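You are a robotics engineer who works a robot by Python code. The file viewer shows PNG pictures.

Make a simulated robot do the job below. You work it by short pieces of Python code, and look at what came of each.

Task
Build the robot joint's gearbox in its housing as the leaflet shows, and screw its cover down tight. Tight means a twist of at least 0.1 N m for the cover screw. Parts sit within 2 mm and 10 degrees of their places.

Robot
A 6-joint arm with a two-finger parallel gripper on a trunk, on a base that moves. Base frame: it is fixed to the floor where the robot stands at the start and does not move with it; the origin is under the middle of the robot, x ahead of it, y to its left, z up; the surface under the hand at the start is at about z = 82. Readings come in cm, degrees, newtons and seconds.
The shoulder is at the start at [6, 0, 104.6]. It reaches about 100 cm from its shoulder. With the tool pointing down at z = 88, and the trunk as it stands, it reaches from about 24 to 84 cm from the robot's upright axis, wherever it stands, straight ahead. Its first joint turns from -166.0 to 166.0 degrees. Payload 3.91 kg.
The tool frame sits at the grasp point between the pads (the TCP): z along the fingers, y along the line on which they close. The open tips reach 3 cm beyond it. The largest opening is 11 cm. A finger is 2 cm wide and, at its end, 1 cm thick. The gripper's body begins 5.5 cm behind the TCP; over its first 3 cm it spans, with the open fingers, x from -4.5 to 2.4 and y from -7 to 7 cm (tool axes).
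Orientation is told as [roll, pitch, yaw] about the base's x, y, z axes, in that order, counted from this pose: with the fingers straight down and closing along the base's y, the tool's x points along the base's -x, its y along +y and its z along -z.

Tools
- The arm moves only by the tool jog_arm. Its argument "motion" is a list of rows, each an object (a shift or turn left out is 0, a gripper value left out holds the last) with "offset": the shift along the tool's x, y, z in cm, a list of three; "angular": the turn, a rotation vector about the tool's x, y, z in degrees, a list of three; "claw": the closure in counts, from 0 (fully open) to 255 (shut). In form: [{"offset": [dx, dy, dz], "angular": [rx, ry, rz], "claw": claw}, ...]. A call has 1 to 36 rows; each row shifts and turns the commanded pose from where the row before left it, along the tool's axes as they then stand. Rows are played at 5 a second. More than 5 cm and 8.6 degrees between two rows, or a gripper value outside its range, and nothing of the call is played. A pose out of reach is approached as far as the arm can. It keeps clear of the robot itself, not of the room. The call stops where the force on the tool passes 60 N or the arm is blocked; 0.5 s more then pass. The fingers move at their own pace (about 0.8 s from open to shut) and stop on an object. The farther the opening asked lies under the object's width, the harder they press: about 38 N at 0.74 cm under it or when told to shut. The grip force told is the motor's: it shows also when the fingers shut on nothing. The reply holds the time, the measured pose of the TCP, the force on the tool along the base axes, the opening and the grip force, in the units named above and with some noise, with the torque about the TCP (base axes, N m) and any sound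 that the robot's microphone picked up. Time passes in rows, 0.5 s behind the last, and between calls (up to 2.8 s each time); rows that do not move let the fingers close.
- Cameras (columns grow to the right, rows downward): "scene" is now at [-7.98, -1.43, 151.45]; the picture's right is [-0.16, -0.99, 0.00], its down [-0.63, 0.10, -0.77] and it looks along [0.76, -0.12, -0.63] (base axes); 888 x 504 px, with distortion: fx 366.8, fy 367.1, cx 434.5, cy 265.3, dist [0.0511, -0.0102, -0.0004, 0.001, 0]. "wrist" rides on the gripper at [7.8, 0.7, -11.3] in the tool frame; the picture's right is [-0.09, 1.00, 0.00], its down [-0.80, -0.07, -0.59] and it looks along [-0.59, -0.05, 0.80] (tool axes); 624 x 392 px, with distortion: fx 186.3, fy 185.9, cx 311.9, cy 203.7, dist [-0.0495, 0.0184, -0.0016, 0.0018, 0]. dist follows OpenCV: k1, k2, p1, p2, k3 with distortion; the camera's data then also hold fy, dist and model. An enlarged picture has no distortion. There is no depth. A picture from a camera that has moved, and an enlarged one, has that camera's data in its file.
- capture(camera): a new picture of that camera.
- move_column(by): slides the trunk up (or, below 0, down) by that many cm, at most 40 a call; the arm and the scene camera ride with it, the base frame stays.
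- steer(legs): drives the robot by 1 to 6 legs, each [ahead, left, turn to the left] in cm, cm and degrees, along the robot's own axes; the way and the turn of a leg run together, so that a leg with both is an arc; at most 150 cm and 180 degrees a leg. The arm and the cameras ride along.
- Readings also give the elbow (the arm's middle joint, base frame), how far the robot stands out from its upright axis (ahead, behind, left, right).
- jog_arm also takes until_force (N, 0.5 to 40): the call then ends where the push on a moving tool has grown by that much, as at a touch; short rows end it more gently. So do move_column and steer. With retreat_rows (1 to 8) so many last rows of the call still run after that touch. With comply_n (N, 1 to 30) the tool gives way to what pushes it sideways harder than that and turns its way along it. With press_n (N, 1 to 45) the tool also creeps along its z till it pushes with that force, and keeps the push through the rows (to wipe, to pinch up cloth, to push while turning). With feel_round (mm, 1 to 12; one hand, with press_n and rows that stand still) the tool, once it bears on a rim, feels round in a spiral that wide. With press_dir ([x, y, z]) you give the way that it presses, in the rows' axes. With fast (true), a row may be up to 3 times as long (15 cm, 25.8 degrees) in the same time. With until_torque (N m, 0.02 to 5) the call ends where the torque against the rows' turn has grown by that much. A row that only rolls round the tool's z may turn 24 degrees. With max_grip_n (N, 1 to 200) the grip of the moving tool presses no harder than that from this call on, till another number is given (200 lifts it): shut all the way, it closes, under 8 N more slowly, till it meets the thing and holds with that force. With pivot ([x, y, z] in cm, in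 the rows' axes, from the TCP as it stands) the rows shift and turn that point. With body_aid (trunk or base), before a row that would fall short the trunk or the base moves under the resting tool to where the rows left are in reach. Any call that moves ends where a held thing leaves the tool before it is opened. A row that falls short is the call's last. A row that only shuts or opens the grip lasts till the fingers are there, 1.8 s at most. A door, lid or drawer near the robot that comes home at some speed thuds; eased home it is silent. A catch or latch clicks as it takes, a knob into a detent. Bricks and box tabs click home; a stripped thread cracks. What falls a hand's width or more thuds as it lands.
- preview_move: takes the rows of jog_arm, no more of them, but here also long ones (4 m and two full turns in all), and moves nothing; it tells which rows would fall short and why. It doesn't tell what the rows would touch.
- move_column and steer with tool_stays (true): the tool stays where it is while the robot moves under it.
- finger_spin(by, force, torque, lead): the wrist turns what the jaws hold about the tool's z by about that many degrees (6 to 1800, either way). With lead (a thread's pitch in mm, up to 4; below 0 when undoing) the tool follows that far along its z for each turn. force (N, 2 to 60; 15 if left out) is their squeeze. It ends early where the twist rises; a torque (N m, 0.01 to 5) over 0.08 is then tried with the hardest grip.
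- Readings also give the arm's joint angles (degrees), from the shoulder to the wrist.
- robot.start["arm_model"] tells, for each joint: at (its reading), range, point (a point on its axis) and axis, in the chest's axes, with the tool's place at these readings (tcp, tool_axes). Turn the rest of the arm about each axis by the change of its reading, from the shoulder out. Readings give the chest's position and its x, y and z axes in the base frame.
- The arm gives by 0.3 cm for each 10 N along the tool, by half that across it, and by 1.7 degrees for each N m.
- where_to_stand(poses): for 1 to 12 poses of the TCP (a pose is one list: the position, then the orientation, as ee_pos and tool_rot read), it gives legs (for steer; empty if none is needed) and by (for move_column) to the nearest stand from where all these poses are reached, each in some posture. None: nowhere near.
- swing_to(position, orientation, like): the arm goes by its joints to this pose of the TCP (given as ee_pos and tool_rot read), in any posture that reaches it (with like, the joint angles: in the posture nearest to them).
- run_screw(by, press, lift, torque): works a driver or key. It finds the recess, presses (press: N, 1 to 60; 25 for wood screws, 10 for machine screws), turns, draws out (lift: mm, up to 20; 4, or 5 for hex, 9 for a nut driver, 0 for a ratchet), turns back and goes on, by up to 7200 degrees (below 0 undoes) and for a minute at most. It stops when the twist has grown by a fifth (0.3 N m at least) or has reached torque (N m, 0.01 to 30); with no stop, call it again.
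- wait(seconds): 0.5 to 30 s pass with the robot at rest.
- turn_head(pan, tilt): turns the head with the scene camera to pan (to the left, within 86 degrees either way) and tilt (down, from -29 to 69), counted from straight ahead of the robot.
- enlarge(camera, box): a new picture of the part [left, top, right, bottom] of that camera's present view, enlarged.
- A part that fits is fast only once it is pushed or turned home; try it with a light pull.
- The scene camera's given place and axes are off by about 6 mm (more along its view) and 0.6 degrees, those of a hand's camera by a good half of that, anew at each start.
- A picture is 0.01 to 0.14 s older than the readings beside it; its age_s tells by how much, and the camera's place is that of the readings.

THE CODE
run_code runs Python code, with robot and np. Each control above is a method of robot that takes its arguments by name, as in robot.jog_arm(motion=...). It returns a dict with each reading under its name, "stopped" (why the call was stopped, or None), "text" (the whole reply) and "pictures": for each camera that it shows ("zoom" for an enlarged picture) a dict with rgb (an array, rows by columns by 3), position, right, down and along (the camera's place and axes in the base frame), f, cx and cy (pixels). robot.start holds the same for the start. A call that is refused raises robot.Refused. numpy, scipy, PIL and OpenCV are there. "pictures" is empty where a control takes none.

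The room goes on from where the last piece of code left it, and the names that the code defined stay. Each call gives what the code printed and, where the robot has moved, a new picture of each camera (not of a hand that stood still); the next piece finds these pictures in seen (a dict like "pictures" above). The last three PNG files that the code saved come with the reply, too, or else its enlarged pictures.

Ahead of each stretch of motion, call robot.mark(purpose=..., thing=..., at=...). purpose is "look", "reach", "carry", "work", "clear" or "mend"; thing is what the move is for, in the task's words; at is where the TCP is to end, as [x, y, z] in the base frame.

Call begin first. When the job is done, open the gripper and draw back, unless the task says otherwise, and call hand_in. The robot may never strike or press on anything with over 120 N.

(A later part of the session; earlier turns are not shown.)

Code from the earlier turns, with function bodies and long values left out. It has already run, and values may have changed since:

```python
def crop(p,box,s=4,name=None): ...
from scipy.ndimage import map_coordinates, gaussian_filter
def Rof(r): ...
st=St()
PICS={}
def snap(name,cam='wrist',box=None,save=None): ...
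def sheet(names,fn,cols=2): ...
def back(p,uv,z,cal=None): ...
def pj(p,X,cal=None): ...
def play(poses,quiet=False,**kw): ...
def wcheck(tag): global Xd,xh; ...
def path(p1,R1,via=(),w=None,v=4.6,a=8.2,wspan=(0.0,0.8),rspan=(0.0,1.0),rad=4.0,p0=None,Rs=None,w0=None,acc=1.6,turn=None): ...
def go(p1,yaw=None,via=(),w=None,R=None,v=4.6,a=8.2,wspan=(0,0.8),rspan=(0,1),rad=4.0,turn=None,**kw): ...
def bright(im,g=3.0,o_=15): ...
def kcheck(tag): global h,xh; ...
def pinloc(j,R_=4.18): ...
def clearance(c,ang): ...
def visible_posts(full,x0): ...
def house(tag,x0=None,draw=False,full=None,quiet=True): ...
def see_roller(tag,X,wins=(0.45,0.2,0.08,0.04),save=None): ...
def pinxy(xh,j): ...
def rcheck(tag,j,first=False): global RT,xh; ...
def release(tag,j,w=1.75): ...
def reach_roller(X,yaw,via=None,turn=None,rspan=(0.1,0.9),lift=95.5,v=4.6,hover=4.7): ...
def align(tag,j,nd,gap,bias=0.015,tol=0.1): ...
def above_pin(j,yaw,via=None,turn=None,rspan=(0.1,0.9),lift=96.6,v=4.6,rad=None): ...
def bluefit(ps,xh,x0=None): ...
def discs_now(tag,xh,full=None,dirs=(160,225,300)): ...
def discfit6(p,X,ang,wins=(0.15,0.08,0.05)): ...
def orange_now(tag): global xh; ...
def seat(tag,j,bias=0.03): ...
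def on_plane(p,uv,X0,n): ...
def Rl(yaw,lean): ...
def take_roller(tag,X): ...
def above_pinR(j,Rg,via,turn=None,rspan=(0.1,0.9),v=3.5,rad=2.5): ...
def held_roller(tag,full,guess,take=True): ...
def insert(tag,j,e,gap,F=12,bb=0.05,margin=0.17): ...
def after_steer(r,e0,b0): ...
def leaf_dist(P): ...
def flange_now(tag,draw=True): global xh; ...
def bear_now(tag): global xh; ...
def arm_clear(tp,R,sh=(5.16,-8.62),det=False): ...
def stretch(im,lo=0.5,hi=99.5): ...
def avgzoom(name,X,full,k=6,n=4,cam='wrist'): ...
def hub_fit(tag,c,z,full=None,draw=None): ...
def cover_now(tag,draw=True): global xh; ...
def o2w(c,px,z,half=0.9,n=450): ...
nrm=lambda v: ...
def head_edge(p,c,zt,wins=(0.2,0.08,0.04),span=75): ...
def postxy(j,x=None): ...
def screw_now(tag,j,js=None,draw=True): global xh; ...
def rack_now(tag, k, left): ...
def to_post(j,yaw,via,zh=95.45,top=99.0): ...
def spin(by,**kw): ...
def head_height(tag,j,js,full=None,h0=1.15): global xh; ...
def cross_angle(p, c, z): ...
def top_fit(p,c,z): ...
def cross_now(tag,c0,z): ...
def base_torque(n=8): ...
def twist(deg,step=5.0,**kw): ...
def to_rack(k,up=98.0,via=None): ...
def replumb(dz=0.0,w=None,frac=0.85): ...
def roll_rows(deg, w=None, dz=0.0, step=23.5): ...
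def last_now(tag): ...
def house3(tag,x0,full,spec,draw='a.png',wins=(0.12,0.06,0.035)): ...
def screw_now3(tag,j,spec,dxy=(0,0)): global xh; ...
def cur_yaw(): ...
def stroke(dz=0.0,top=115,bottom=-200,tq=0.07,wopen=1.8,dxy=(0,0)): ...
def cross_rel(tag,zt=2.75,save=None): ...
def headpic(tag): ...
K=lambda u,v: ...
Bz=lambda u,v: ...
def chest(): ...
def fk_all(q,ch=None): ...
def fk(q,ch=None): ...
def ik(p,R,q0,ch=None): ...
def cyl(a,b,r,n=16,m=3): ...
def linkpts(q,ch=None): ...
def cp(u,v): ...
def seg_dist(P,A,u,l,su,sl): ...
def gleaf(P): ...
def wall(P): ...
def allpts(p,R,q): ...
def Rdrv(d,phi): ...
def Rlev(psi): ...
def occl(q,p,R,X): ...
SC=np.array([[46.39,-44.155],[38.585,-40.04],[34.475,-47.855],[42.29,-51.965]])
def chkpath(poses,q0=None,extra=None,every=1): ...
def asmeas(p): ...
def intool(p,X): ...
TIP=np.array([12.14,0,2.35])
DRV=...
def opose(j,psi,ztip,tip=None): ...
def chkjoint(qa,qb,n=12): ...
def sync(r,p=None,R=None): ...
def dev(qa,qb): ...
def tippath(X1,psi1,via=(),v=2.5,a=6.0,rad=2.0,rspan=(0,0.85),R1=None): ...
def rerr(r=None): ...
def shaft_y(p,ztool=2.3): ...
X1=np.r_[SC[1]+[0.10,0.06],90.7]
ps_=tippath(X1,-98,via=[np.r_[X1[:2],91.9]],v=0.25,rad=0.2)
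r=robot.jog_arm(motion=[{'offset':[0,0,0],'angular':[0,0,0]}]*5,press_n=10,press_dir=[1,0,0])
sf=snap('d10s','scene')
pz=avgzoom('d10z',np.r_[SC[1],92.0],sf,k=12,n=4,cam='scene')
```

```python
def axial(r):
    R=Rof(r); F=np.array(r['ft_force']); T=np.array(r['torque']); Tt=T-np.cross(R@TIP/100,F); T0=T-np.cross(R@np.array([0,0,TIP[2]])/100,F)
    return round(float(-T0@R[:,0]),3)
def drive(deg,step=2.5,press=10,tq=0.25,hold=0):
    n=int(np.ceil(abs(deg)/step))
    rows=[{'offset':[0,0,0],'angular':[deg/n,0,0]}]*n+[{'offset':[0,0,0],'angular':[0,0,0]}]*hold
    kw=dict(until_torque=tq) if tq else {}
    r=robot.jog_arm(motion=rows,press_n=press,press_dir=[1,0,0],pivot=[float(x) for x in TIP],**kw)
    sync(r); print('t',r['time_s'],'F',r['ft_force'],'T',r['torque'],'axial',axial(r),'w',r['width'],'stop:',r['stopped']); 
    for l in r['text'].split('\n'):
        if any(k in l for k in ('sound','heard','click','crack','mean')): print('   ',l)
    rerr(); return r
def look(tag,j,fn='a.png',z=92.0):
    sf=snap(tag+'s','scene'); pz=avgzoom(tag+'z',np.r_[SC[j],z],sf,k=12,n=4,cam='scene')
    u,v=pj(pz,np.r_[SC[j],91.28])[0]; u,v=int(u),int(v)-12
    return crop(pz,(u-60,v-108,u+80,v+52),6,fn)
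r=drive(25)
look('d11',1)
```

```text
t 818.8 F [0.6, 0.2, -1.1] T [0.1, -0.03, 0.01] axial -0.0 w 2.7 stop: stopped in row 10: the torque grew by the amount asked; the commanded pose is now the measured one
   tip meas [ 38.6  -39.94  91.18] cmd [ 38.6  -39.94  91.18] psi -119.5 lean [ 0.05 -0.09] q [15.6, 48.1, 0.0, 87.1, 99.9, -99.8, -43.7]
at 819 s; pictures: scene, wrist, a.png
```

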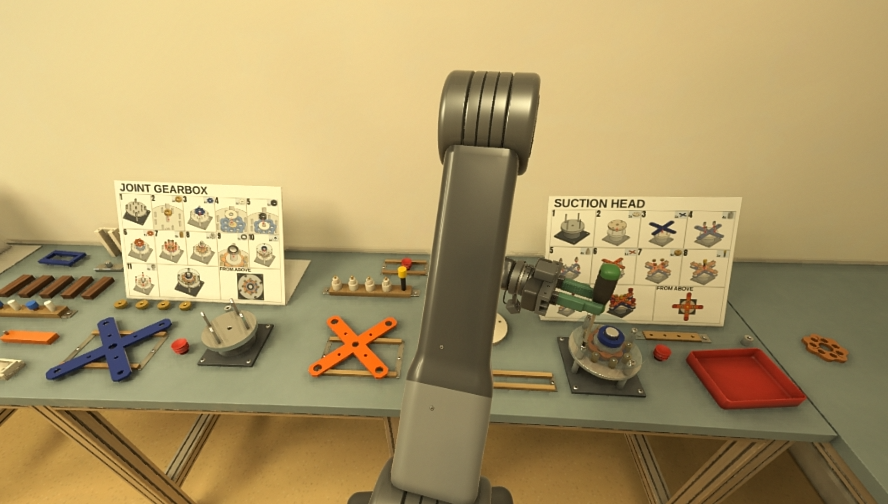

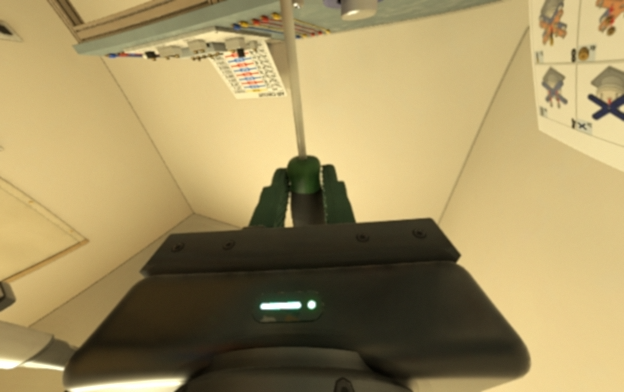

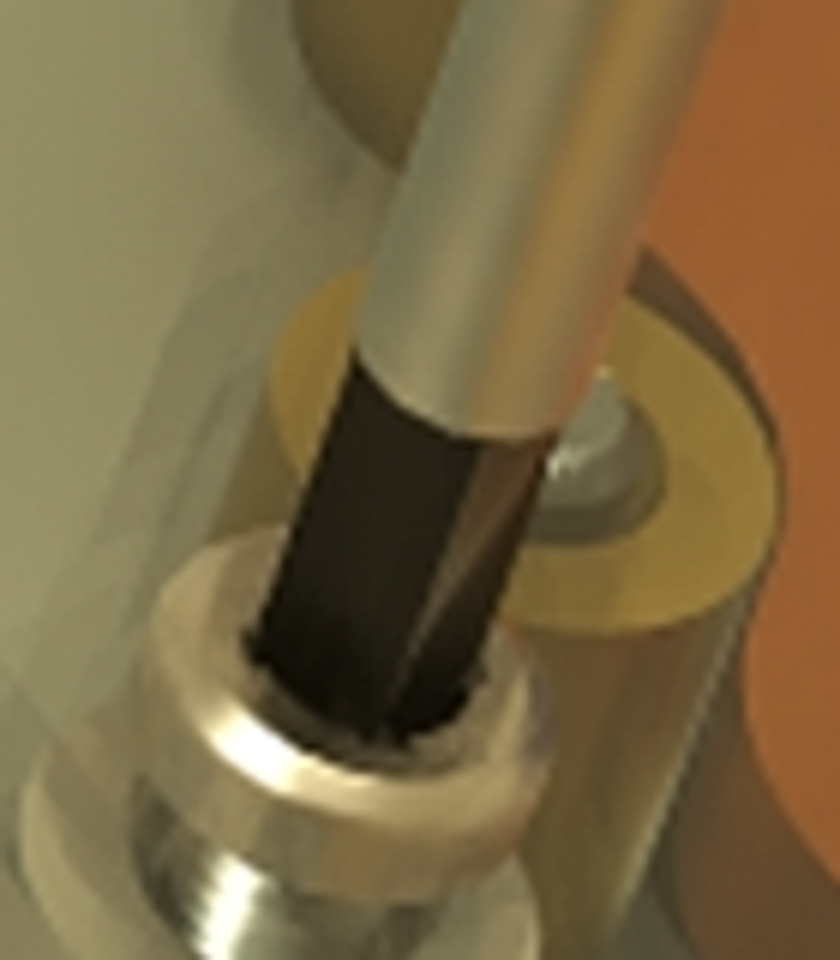

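```python
def drive(deg,step=2.5,press=10,tq=0.25,hold=0,pre=0):
    n=int(np.ceil(abs(deg)/step)); Z={'offset':[0,0,0],'angular':[0,0,0]}
    rows=[Z]*pre+[{'offset':[0,0,0],'angular':[deg/max(n,1),0,0]}]*n+[Z]*hold
    kw=dict(until_torque=tq) if tq else {}
    r=robot.jog_arm(motion=rows,press_n=press,press_dir=[1,0,0],pivot=[float(x) for x in TIP],**kw)
    sync(r); print('t',r['time_s'],'F',r['ft_force'],'T',r['torque'],'axial',axial(r),'w',r['width'],'stop:',r['stopped']); 
    for l in r['text'].split('\n'):
        if any(k in l for k in ('sound','heard','click','crack','mean')): print('   ',l)
    rerr(); return r
r=drive(1.5,step=0.5,press=12,tq=0.35,pre=3)
look('d12',1)
```

```text
t 820.5 F [-0.1, 0.8, 8.6] T [0.01, 0.08, 0.02] axial 0.031 w 2.7 stop: None
   tip meas [ 38.6  -39.99  91.19] cmd [ 38.6  -39.99  91.19] psi -120.6 lean [ 0.  -0.5] q [15.8, 48.6, 0.0, 86.3, 100.4, -100.7, -43.8]
at 821 s; pictures: scene, wrist, a.png
```

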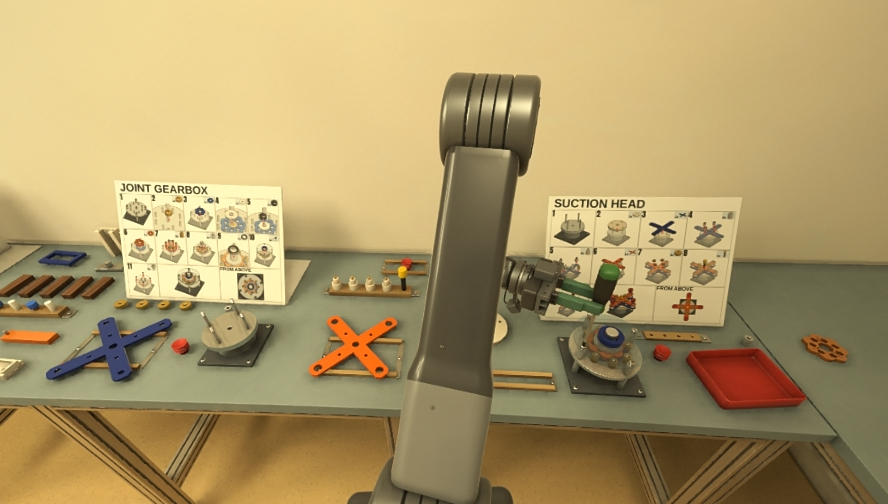

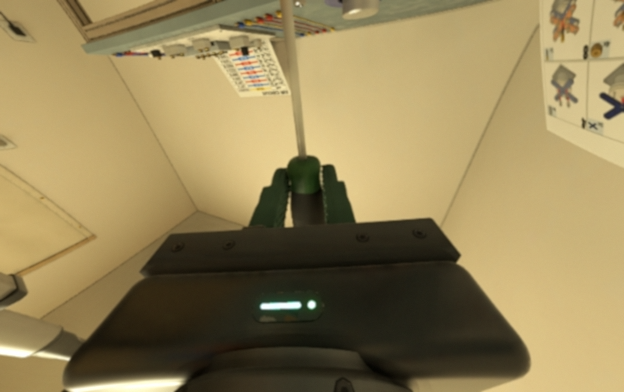

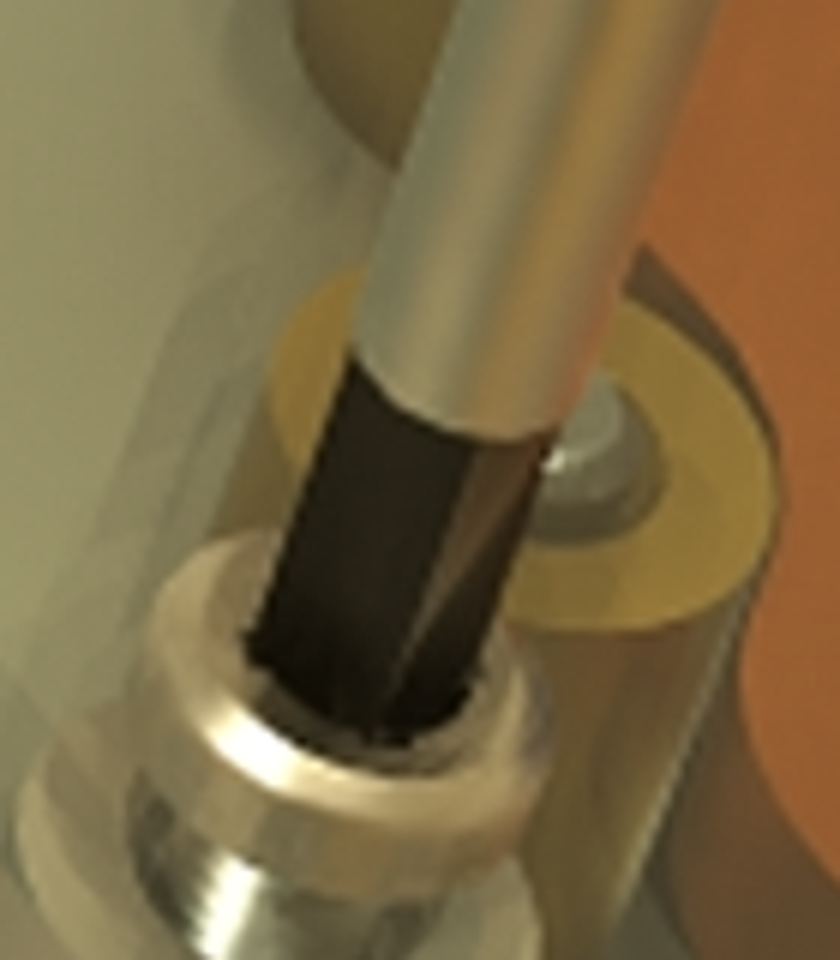

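```python
r=drive(7,step=1.0,press=12,tq=0.3)
look('d13',1)
```

```text
t 822.3 F [0.5, 0.5, 13.3] T [-0.15, 0.17, 0.21] axial 0.208 w 2.7 stop: None
   tip meas [ 38.67 -39.97  91.18] cmd [ 38.67 -39.97  91.18] psi -127.5 lean [-0.22 -0.77] q [17.1, 50.5, 0.0, 81.9, 103.6, -105.3, -45.6]
at 822 s; pictures: scene, wrist, a.png
```

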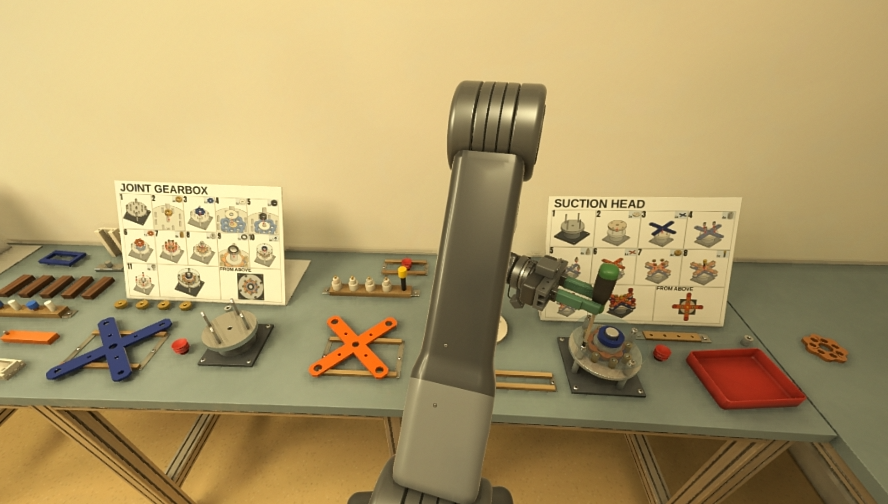

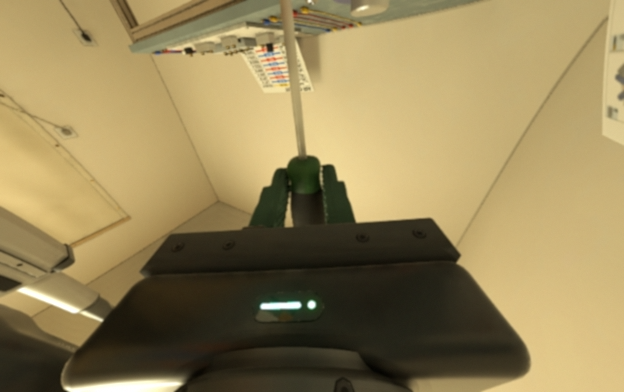

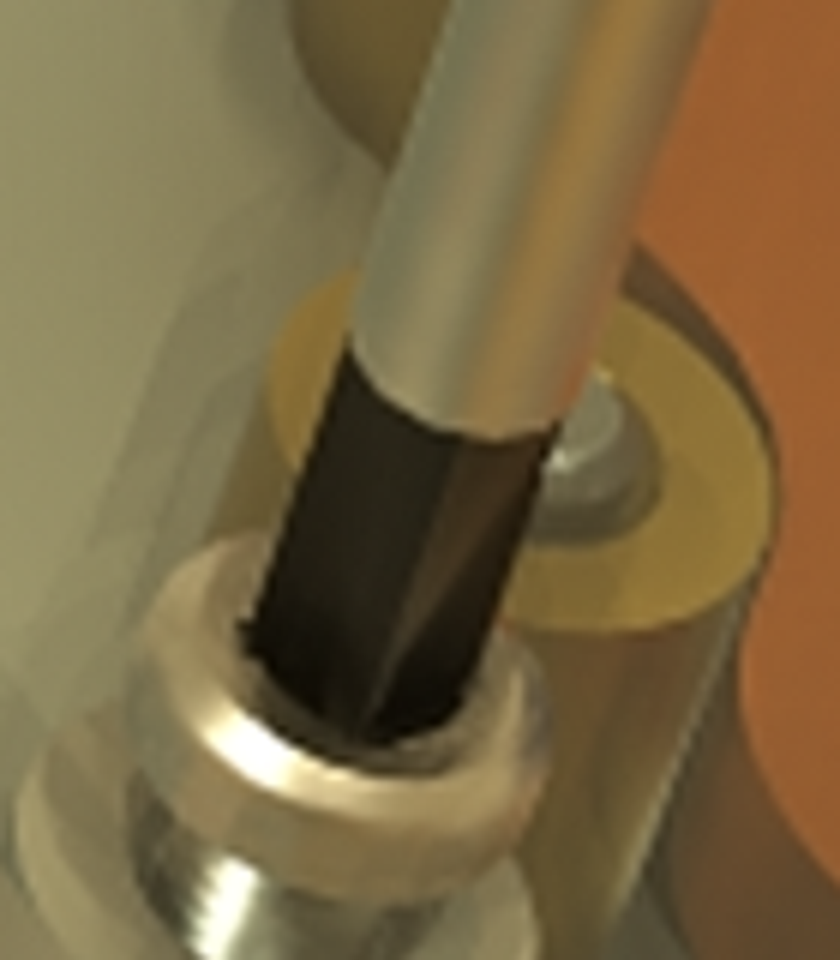

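```python
TQ={1:0.21}
TIP=np.array([12.14,0,2.42])
st.R=Rlev(-128.0); st.p=np.r_[38.62,-39.97,91.0]-st.R@TIP
X0=st.p+st.R@TIP
robot.mark(purpose='carry',thing='screwdriver',at=[float(x) for x in opose(2,-101,92.1)[0]])
ps_=tippath(np.r_[SC[2],92.1],-101,via=[X0+[0,0,2.0],np.r_[SC[2],93.0]],v=1.8,rad=1.0,rspan=(0.12,0.9))
chkpath(ps_,extra=DRV,every=3)
r=play(ps_); X=rerr()
a=look('d14',2,None); b=look('d14b',1,None); sheet([a,b],'a.png')
```

```text
0 [ 40.1 -38.1 104.6] [  17.   49.    0.   82.  104. -105.  -47.] dq 2 lim 10 e 0.00 gl 46.8 sl 12.2 wall 18.9 minz 92.4
3 [ 37.3 -41.9 105.1] [ 20.  43.   0.  93.  92. -92. -43.] dq 5 lim 23 e 0.00 gl 51.5 sl 16.0 wall 25.4 minz 92.9
6 [ 34.9 -45.5 104.2] [ 24.  42.   0. 101.  79. -82. -36.] dq 2 lim 33 e 0.00 gl 55.8 sl 18.8 wall 30.8 minz 92.0
t 824.2 pos [34.9, -45.69, 104.08] rot [109.6, -89.9, 149.5] F [-0.1, 0.5, -1.3] T [0.04, -0.01, 0.03] w 2.69 g 35.1 stop 
    cmd [ 34.94 -45.48 104.24] [-101.  -90.    0.] err [-0.04 -0.21 -0.16]
   tip meas [ 34.46 -48.08  91.94] cmd [ 34.48 -47.86  92.1 ] psi -100.9 lean [ 0.09 -0.05] q [24.6, 42.0, 0.0, 101.4, 78.9, -82.0, -35.5]
at 824 s; pictures: scene, wrist, a.png
```

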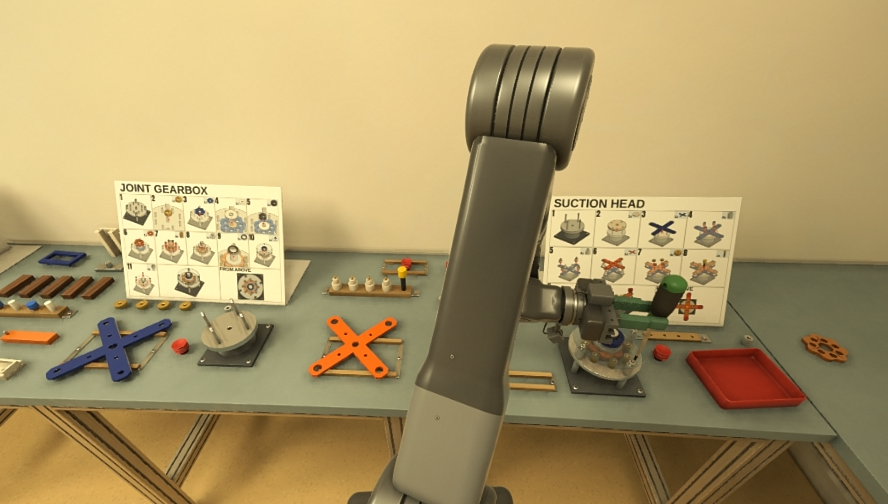

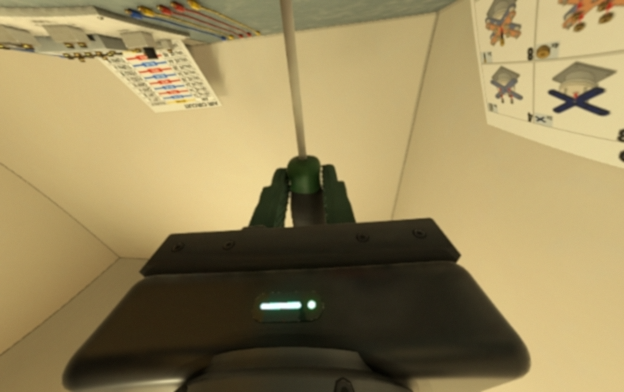

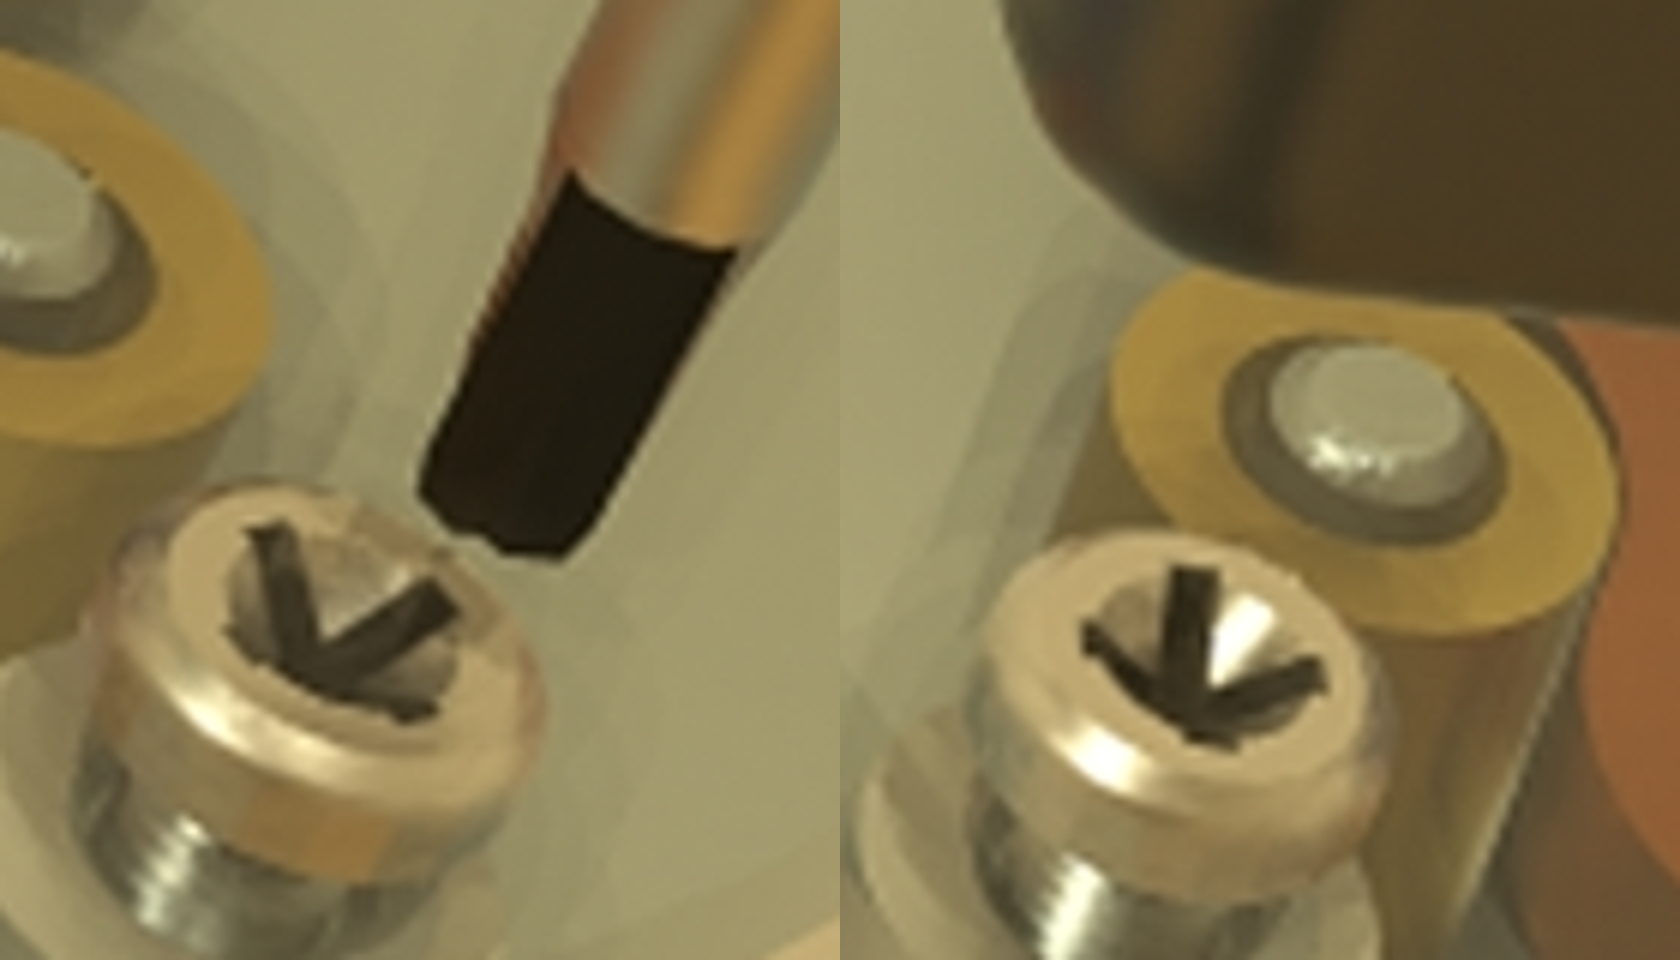

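```python
def offs(tag,j,head,tip,h):
    pz=PICS[tag+'z']; u,v=pj(pz,np.r_[SC[j],91.28])[0]; u,v=int(u),int(v)-12
    f=lambda c:(u-60+(c[0]+.5)/6-.5,v-108+(c[1]+.5)/6-.5)
    return (back(pz,f(tip),91.5+h)-back(pz,f(head),91.5))[0]
print(offs('d14',2,(343,622),(495,530),0.44), 'by readings',X[:2]-SC[2])
print('check screw1 hover',offs('d8',1,(360,655),(450,485),0.88))
```

```text
[-0.04 -0.24  0.44] by readings [-0.01 -0.22]
check screw1 hover [-0.12  0.01  0.88]
at 824 s; pictures: none, as the robot has not moved
```

```python
def settip(j,corr,psi=None):
    Xc=st.p+st.R@TIP; Xm=np.array(st.r['ee_pos'])+Rof(st.r)@TIP; dz=Xc[2]-Xm[2]
    X1=np.r_[Xc[:2]+corr,91.0+dz]
    ps_=tippath(X1,0,via=[np.r_[X1[:2],91.75+dz]],v=0.25,rad=0.1,R1=st.R)
    r=play(ps_,until_force=4); X=rerr(); print('   off',(X[:2]-SC[j]).round(2)); return r
robot.mark(purpose='work',thing='cover screw',at=[float(x) for x in opose(2,-101,91.2)[0]])
r=settip(2,np.array([0.03,0.22]))
look('d15',2)
```

```text
t 826.0 pos [34.98, -45.43, 103.4] rot [139.3, -89.4, 119.8] F [0.8, -0.2, -1.5] T [-0.01, -0.02, 0.01] w 2.69 g 34.6 stop stopped in row 5: the force on the tool changed by as much as was asked; the commanded pose now lies on the row's line, as far along as the tool got
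    cmd [ 34.97 -45.26 103.4 ] [-101.  -90.    0.] err [ 0.01 -0.17  0.  ]
   tip meas [ 34.59 -47.92  91.28] cmd [ 34.51 -47.64  91.26] psi -100.9 lean [ 0.3  -0.52] q [24.1, 43.3, 0.0, 101.6, 78.8, -82.8, -33.9]
   off [ 0.11 -0.06]
at 826 s; pictures: scene, wrist, a.png
```

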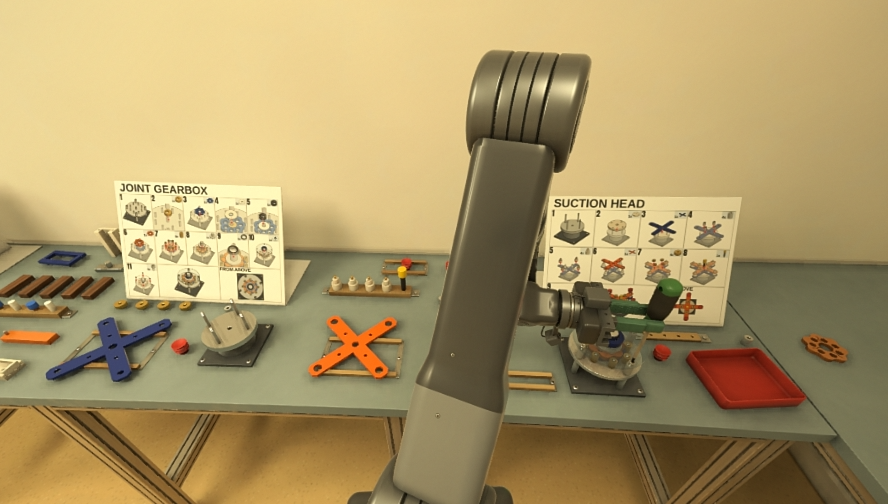

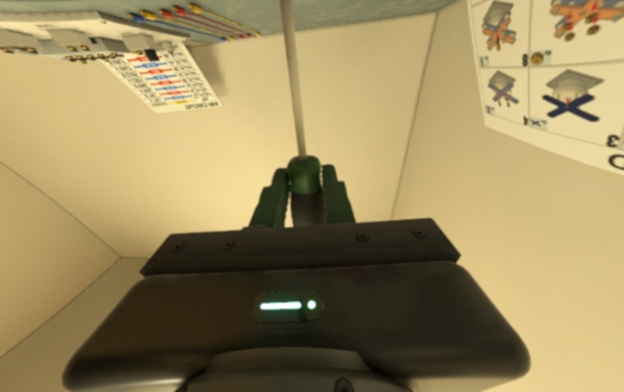

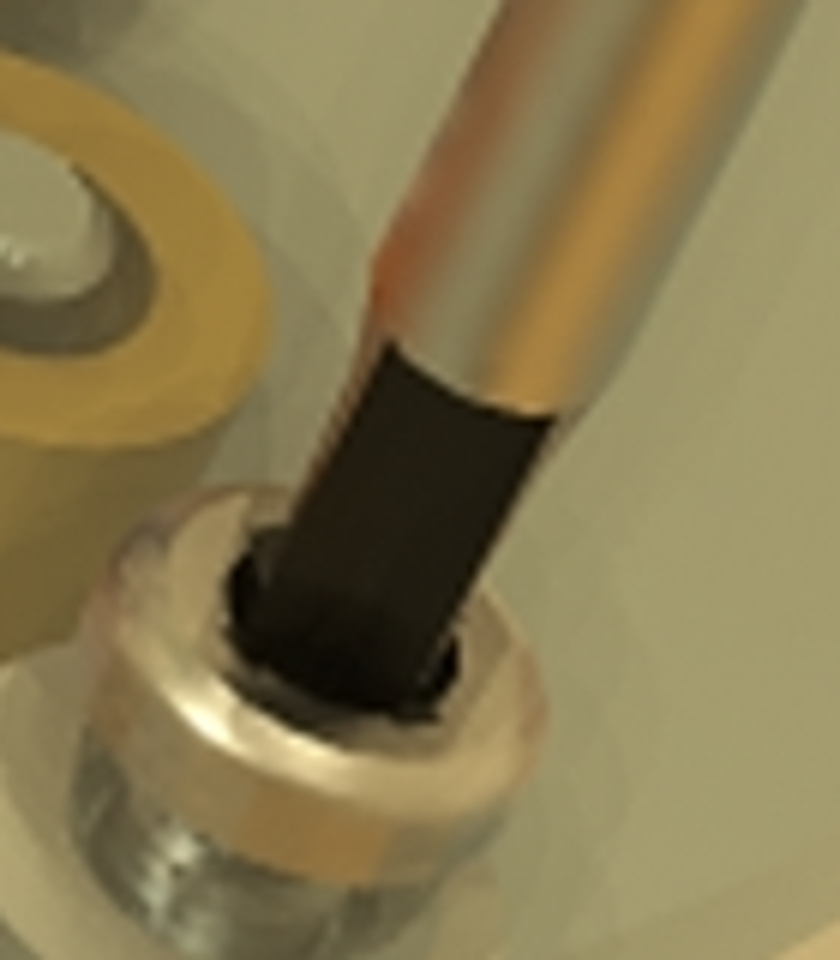

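```python
r=drive(18,step=1.5,press=12,tq=0.32,pre=2)
look('d16',2)
```

```text
t 829.1 F [0.1, 1.6, 11.5] T [-0.11, 0.14, 0.11] axial 0.126 w 2.69 stop: None
   tip meas [ 34.57 -47.86  91.22] cmd [ 34.57 -47.86  91.22] psi -118.2 lean [-0.  -0.5] q [25.4, 47.2, 0.0, 89.9, 91.8, -92.3, -42.6]
at 829 s; pictures: scene, wrist, a.png
```

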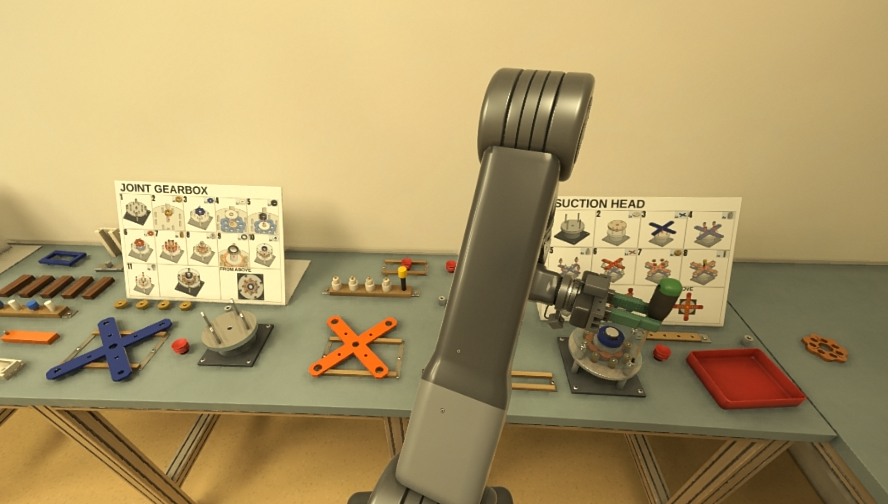

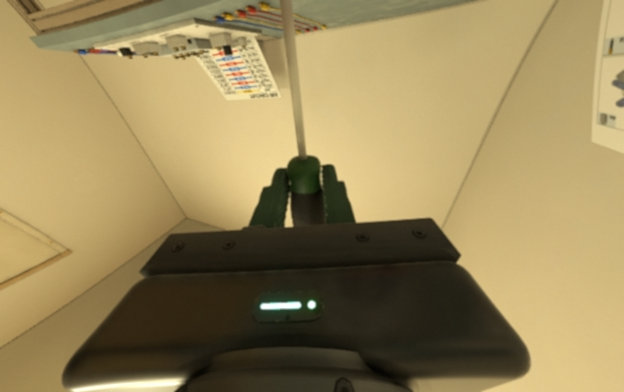

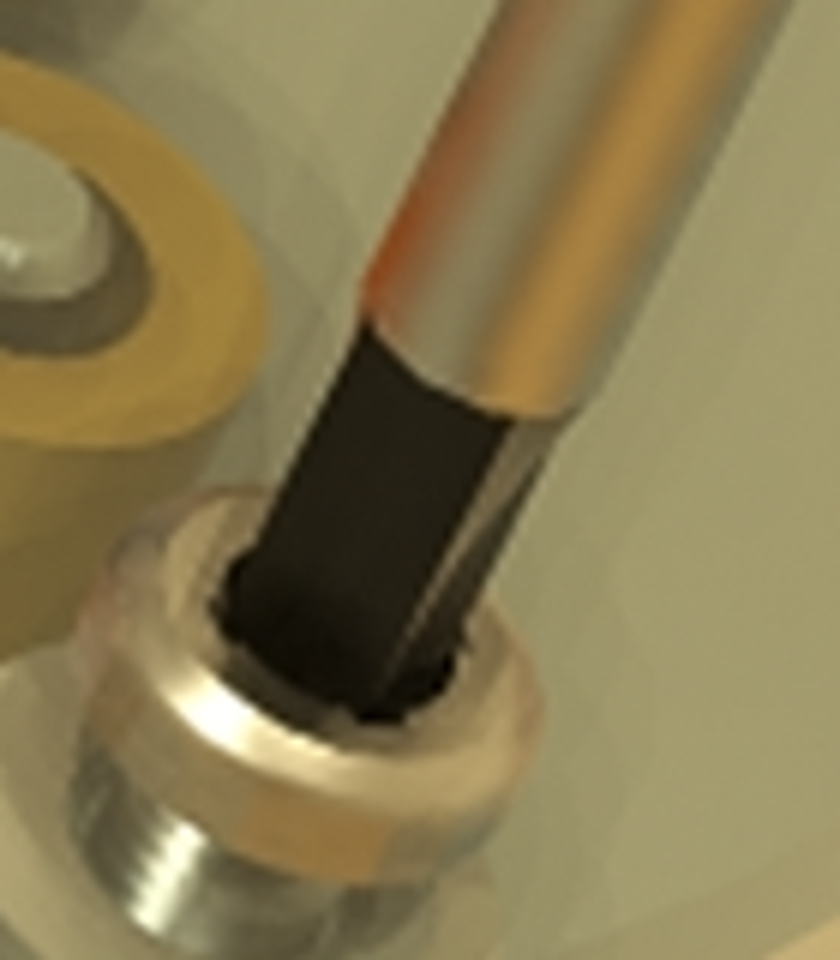

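```python
r=drive(10,step=1.0,press=12,tq=0.2)
look('d17',2)
```

```text
t 831.4 F [0.2, 0.6, 11.9] T [-0.1, 0.15, 0.11] axial 0.116 w 2.69 stop: None
   tip meas [ 34.7  -47.99  91.23] cmd [ 34.7  -47.99  91.23] psi -128.7 lean [-0.34 -0.5 ] q [26.8, 50.0, 0.0, 82.7, 97.7, -99.1, -46.6]
at 831 s; pictures: scene, wrist, a.png
```

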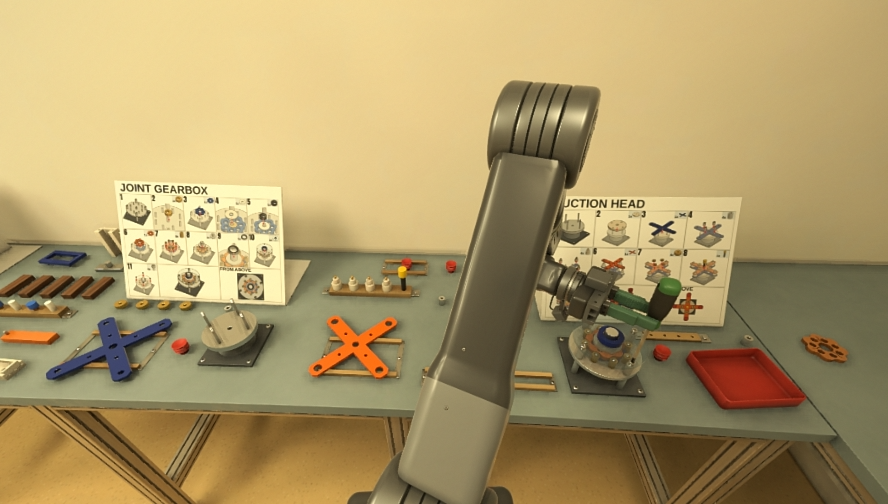

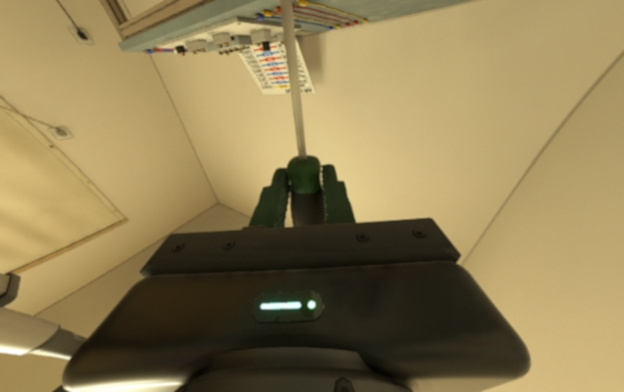

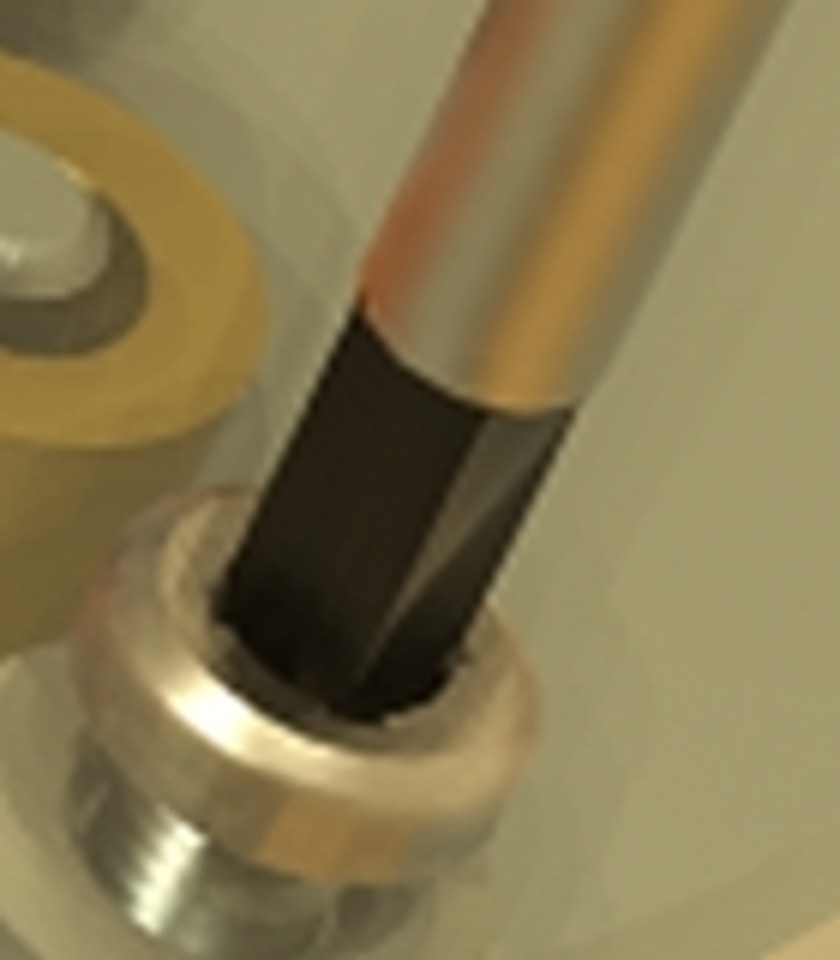

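```python
print(st.r['text'])
for i in range(3):
    r=robot.wait(seconds=0.5); print(r['time_s'],r['ft_force'],r['torque'],axial(r),r.get('mean force'))
st.r=r
```

```text
time_s: 831.4
ee_pos: [36.28, -46.0, 103.34]
tool_rot: [175.5, -89.4, 55.8]
ft_force: [0.2, 0.6, 11.9]
torque: [-0.1, 0.15, 0.11]
width: 2.69
gripper_force: 35.4
joint angles: [26.8, 50.0, 0.0, 82.7, 97.7, -99.1, -46.6]
elbow: [31.92, -22.29, 135.96]
joints allow a turn about the tool's z of: [210.0, -120.0]
trunk travel left (down, up): [-46.1, 7.9]
robot x, y, heading: [-0.84, -8.59, -0.2]
stands out: [59.1, 28.0, 28.0, 40.9]
chest position: [-0.55, -8.82, 104.58]
chest axes: [[1.0, 0.0001, -0.0008], [-0.0001, 1.0, 0.0004], [0.0008, -0.0004, 1.0]]
head pan, tilt: [-2.1, 38.9]
831.9 [0.6, -0.5, 11.6] [-0.1, 0.12, 0.1] 0.081 [0.66, 0.99, 11.48]
832.4 [0.6, 1.8, 11.2] [-0.11, 0.13, 0.06] 0.076 [0.45, 0.66, 11.53]
832.9 [1.7, 1.1, 10.8] [-0.08, 0.11, 0.06] 0.045 [0.64, 1.09, 11.71]
at 833 s; pictures: scene, wrist
```

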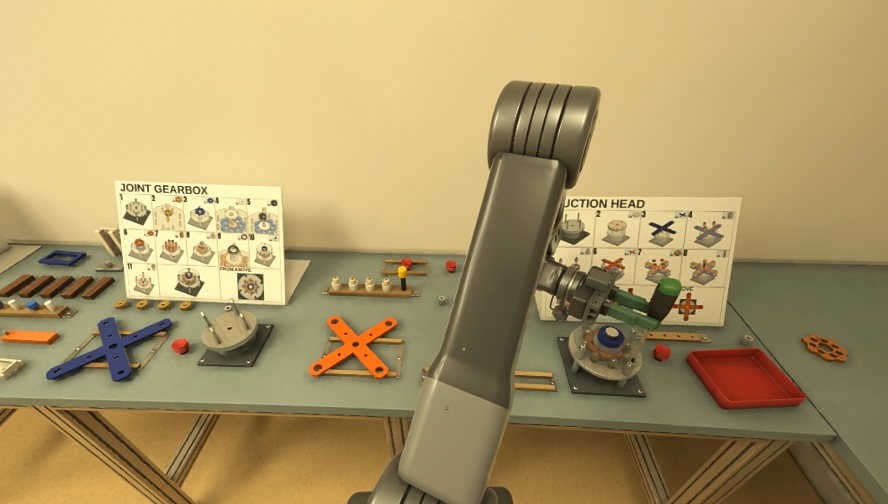

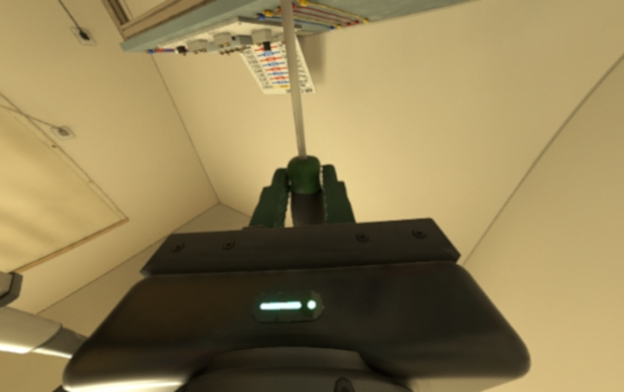

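```python
r=drive(17,step=1.0,press=12,tq=0.16)
look('d18',2)
```

```text
t 839.3 F [1.6, 0.1, 11.7] T [-0.14, 0.16, 0.16] axial 0.139 w 2.69 stop: None
   tip meas [ 34.64 -47.8   91.16] cmd [ 34.64 -47.8   91.16] psi -145.2 lean [-0.24 -0.55] q [30.1, 54.6, 0.0, 71.6, 105.1, -110.4, -50.8]
at 839 s; pictures: scene, wrist, a.png
```

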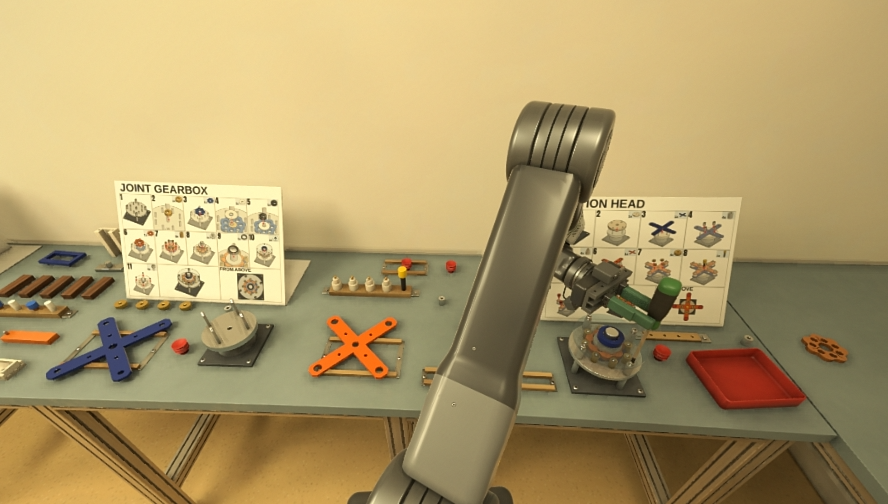

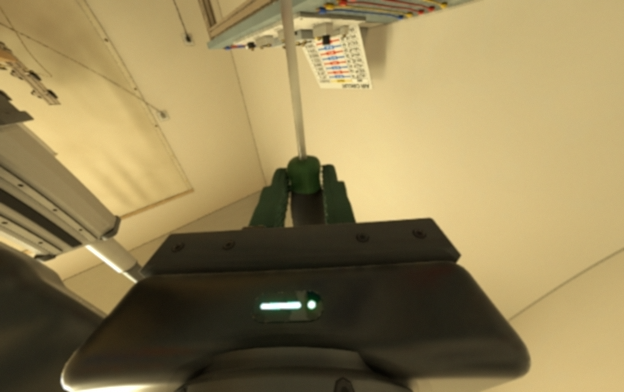

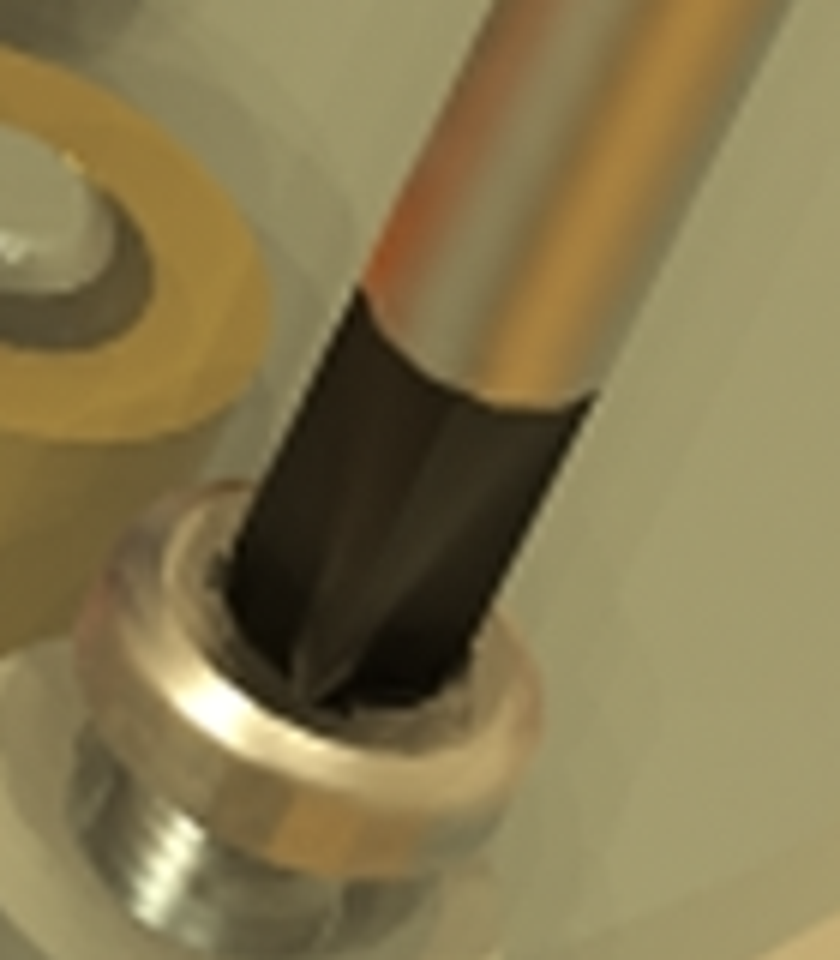

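```python
st.R=Rlev(-146.0); st.p=np.r_[34.55,-47.86,90.85]-st.R@TIP
X0=st.p+st.R@TIP
ps_=tippath(X0+[0,0,1.15],-146,v=0.6)
n=14; u=np.cumsum(np.minimum(1,np.minimum(np.arange(1,n+1),np.arange(n,0,-1))/2.5)); u/=u[-1]
for s in u:
    R=Rlev(-146+97*s); ps_.append((np.r_[SC[2],92.0]-R@TIP,R,None))
chkpath(ps_,extra=DRV,every=4)
r=play(ps_); X=rerr(); print('off',(X[:2]-SC[2]).round(2))
```

```text
0 [ 36.6 -46.5 103.6] [  30.   54.    0.   71.  106. -111.  -52.] dq 1 lim 4 e 0.00 gl 58.3 sl 7.4 wall 18.4 minz 91.4
4 [ 36.  -46.  104.1] [ 27.  49.   0.  83.  98. -99. -48.] dq 5 lim 16 e 0.00 gl 55.5 sl 11.1 wall 22.1 minz 91.9
8 [ 34.8 -45.5 104.1] [ 24.  41.   0. 104.  76. -80. -34.] dq 7 lim 35 e 0.00 gl 55.5 sl 19.5 wall 32.1 minz 91.9
12 [ 33.5 -45.6 104.1] [ 31.  39.   0. 122.  37. -75. -11.] dq 12 lim 30 e 0.00 gl 58.0 sl 21.5 wall 41.9 minz 91.9
15 [ 32.9 -46.  104.1] [ 43.  40.   0. 129.   7. -79.  -1.] dq 6 lim 23 e 0.00 gl 63.4 sl 21.5 wall 42.2 minz 91.9
t 843.5 pos [33.15, -45.83, 104.22] rot [-127.8, -89.4, 78.6] F [0.3, -0.4, -0.7] T [0.04, 0.0, 0.01] w 2.69 g 34.8 stop 
    cmd [ 32.89 -46.03 104.14] [-49. -90.   0.] err [0.26 0.2  0.08]
   tip meas [ 34.71 -47.79  92.1 ] cmd [ 34.48 -47.86  92.  ] psi -49.2 lean [-0.12 -0.59] q [41.7, 40.3, 0.0, 129.0, 7.4, -79.8, -1.8]
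off [0.23 0.07]
at 843 s; pictures: scene, wrist
```

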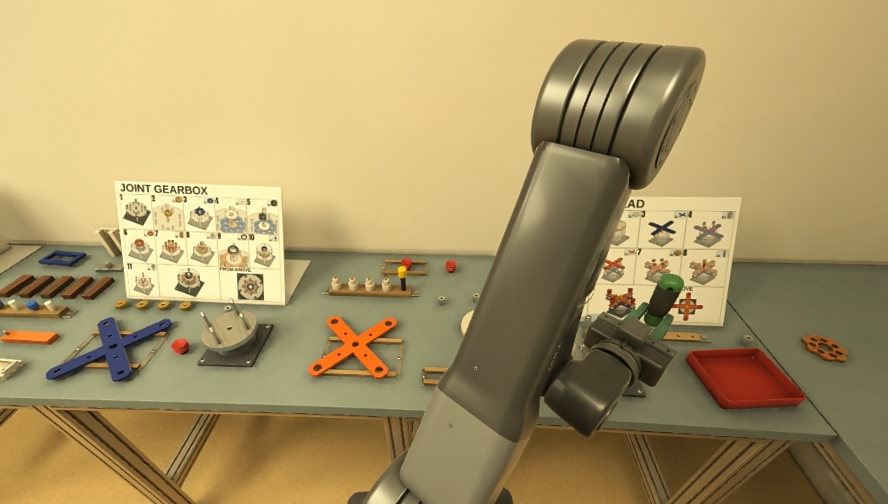

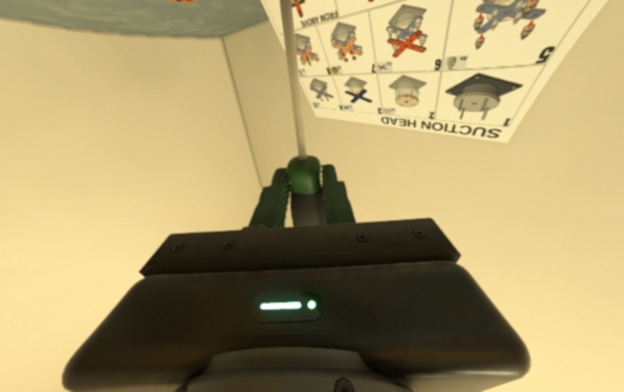

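```python
r=settip(2,np.array([-0.18,-0.07]))
```

```text
t 845.0 pos [32.86, -45.91, 103.54] rot [-162.3, -89.6, 113.3] F [1.8, 0.6, -0.8] T [-0.02, -0.02, 0.0] w 2.69 g 34.5 stop stopped in row 5: the force on the tool changed by as much as was asked; the commanded pose now lies on the row's line, as far along as the tool got
    cmd [ 32.71 -46.1  103.54] [-49. -90.   0.] err [0.15 0.19 0.  ]
   tip meas [ 34.48 -47.81  91.42] cmd [ 34.3  -47.92  91.4 ] psi -49.0 lean [ 0.16 -0.37] q [42.2, 42.1, 0.0, 129.1, 6.9, -81.8, -1.2]
   off [0.01 0.04]
at 845 s; pictures: scene, wrist
```

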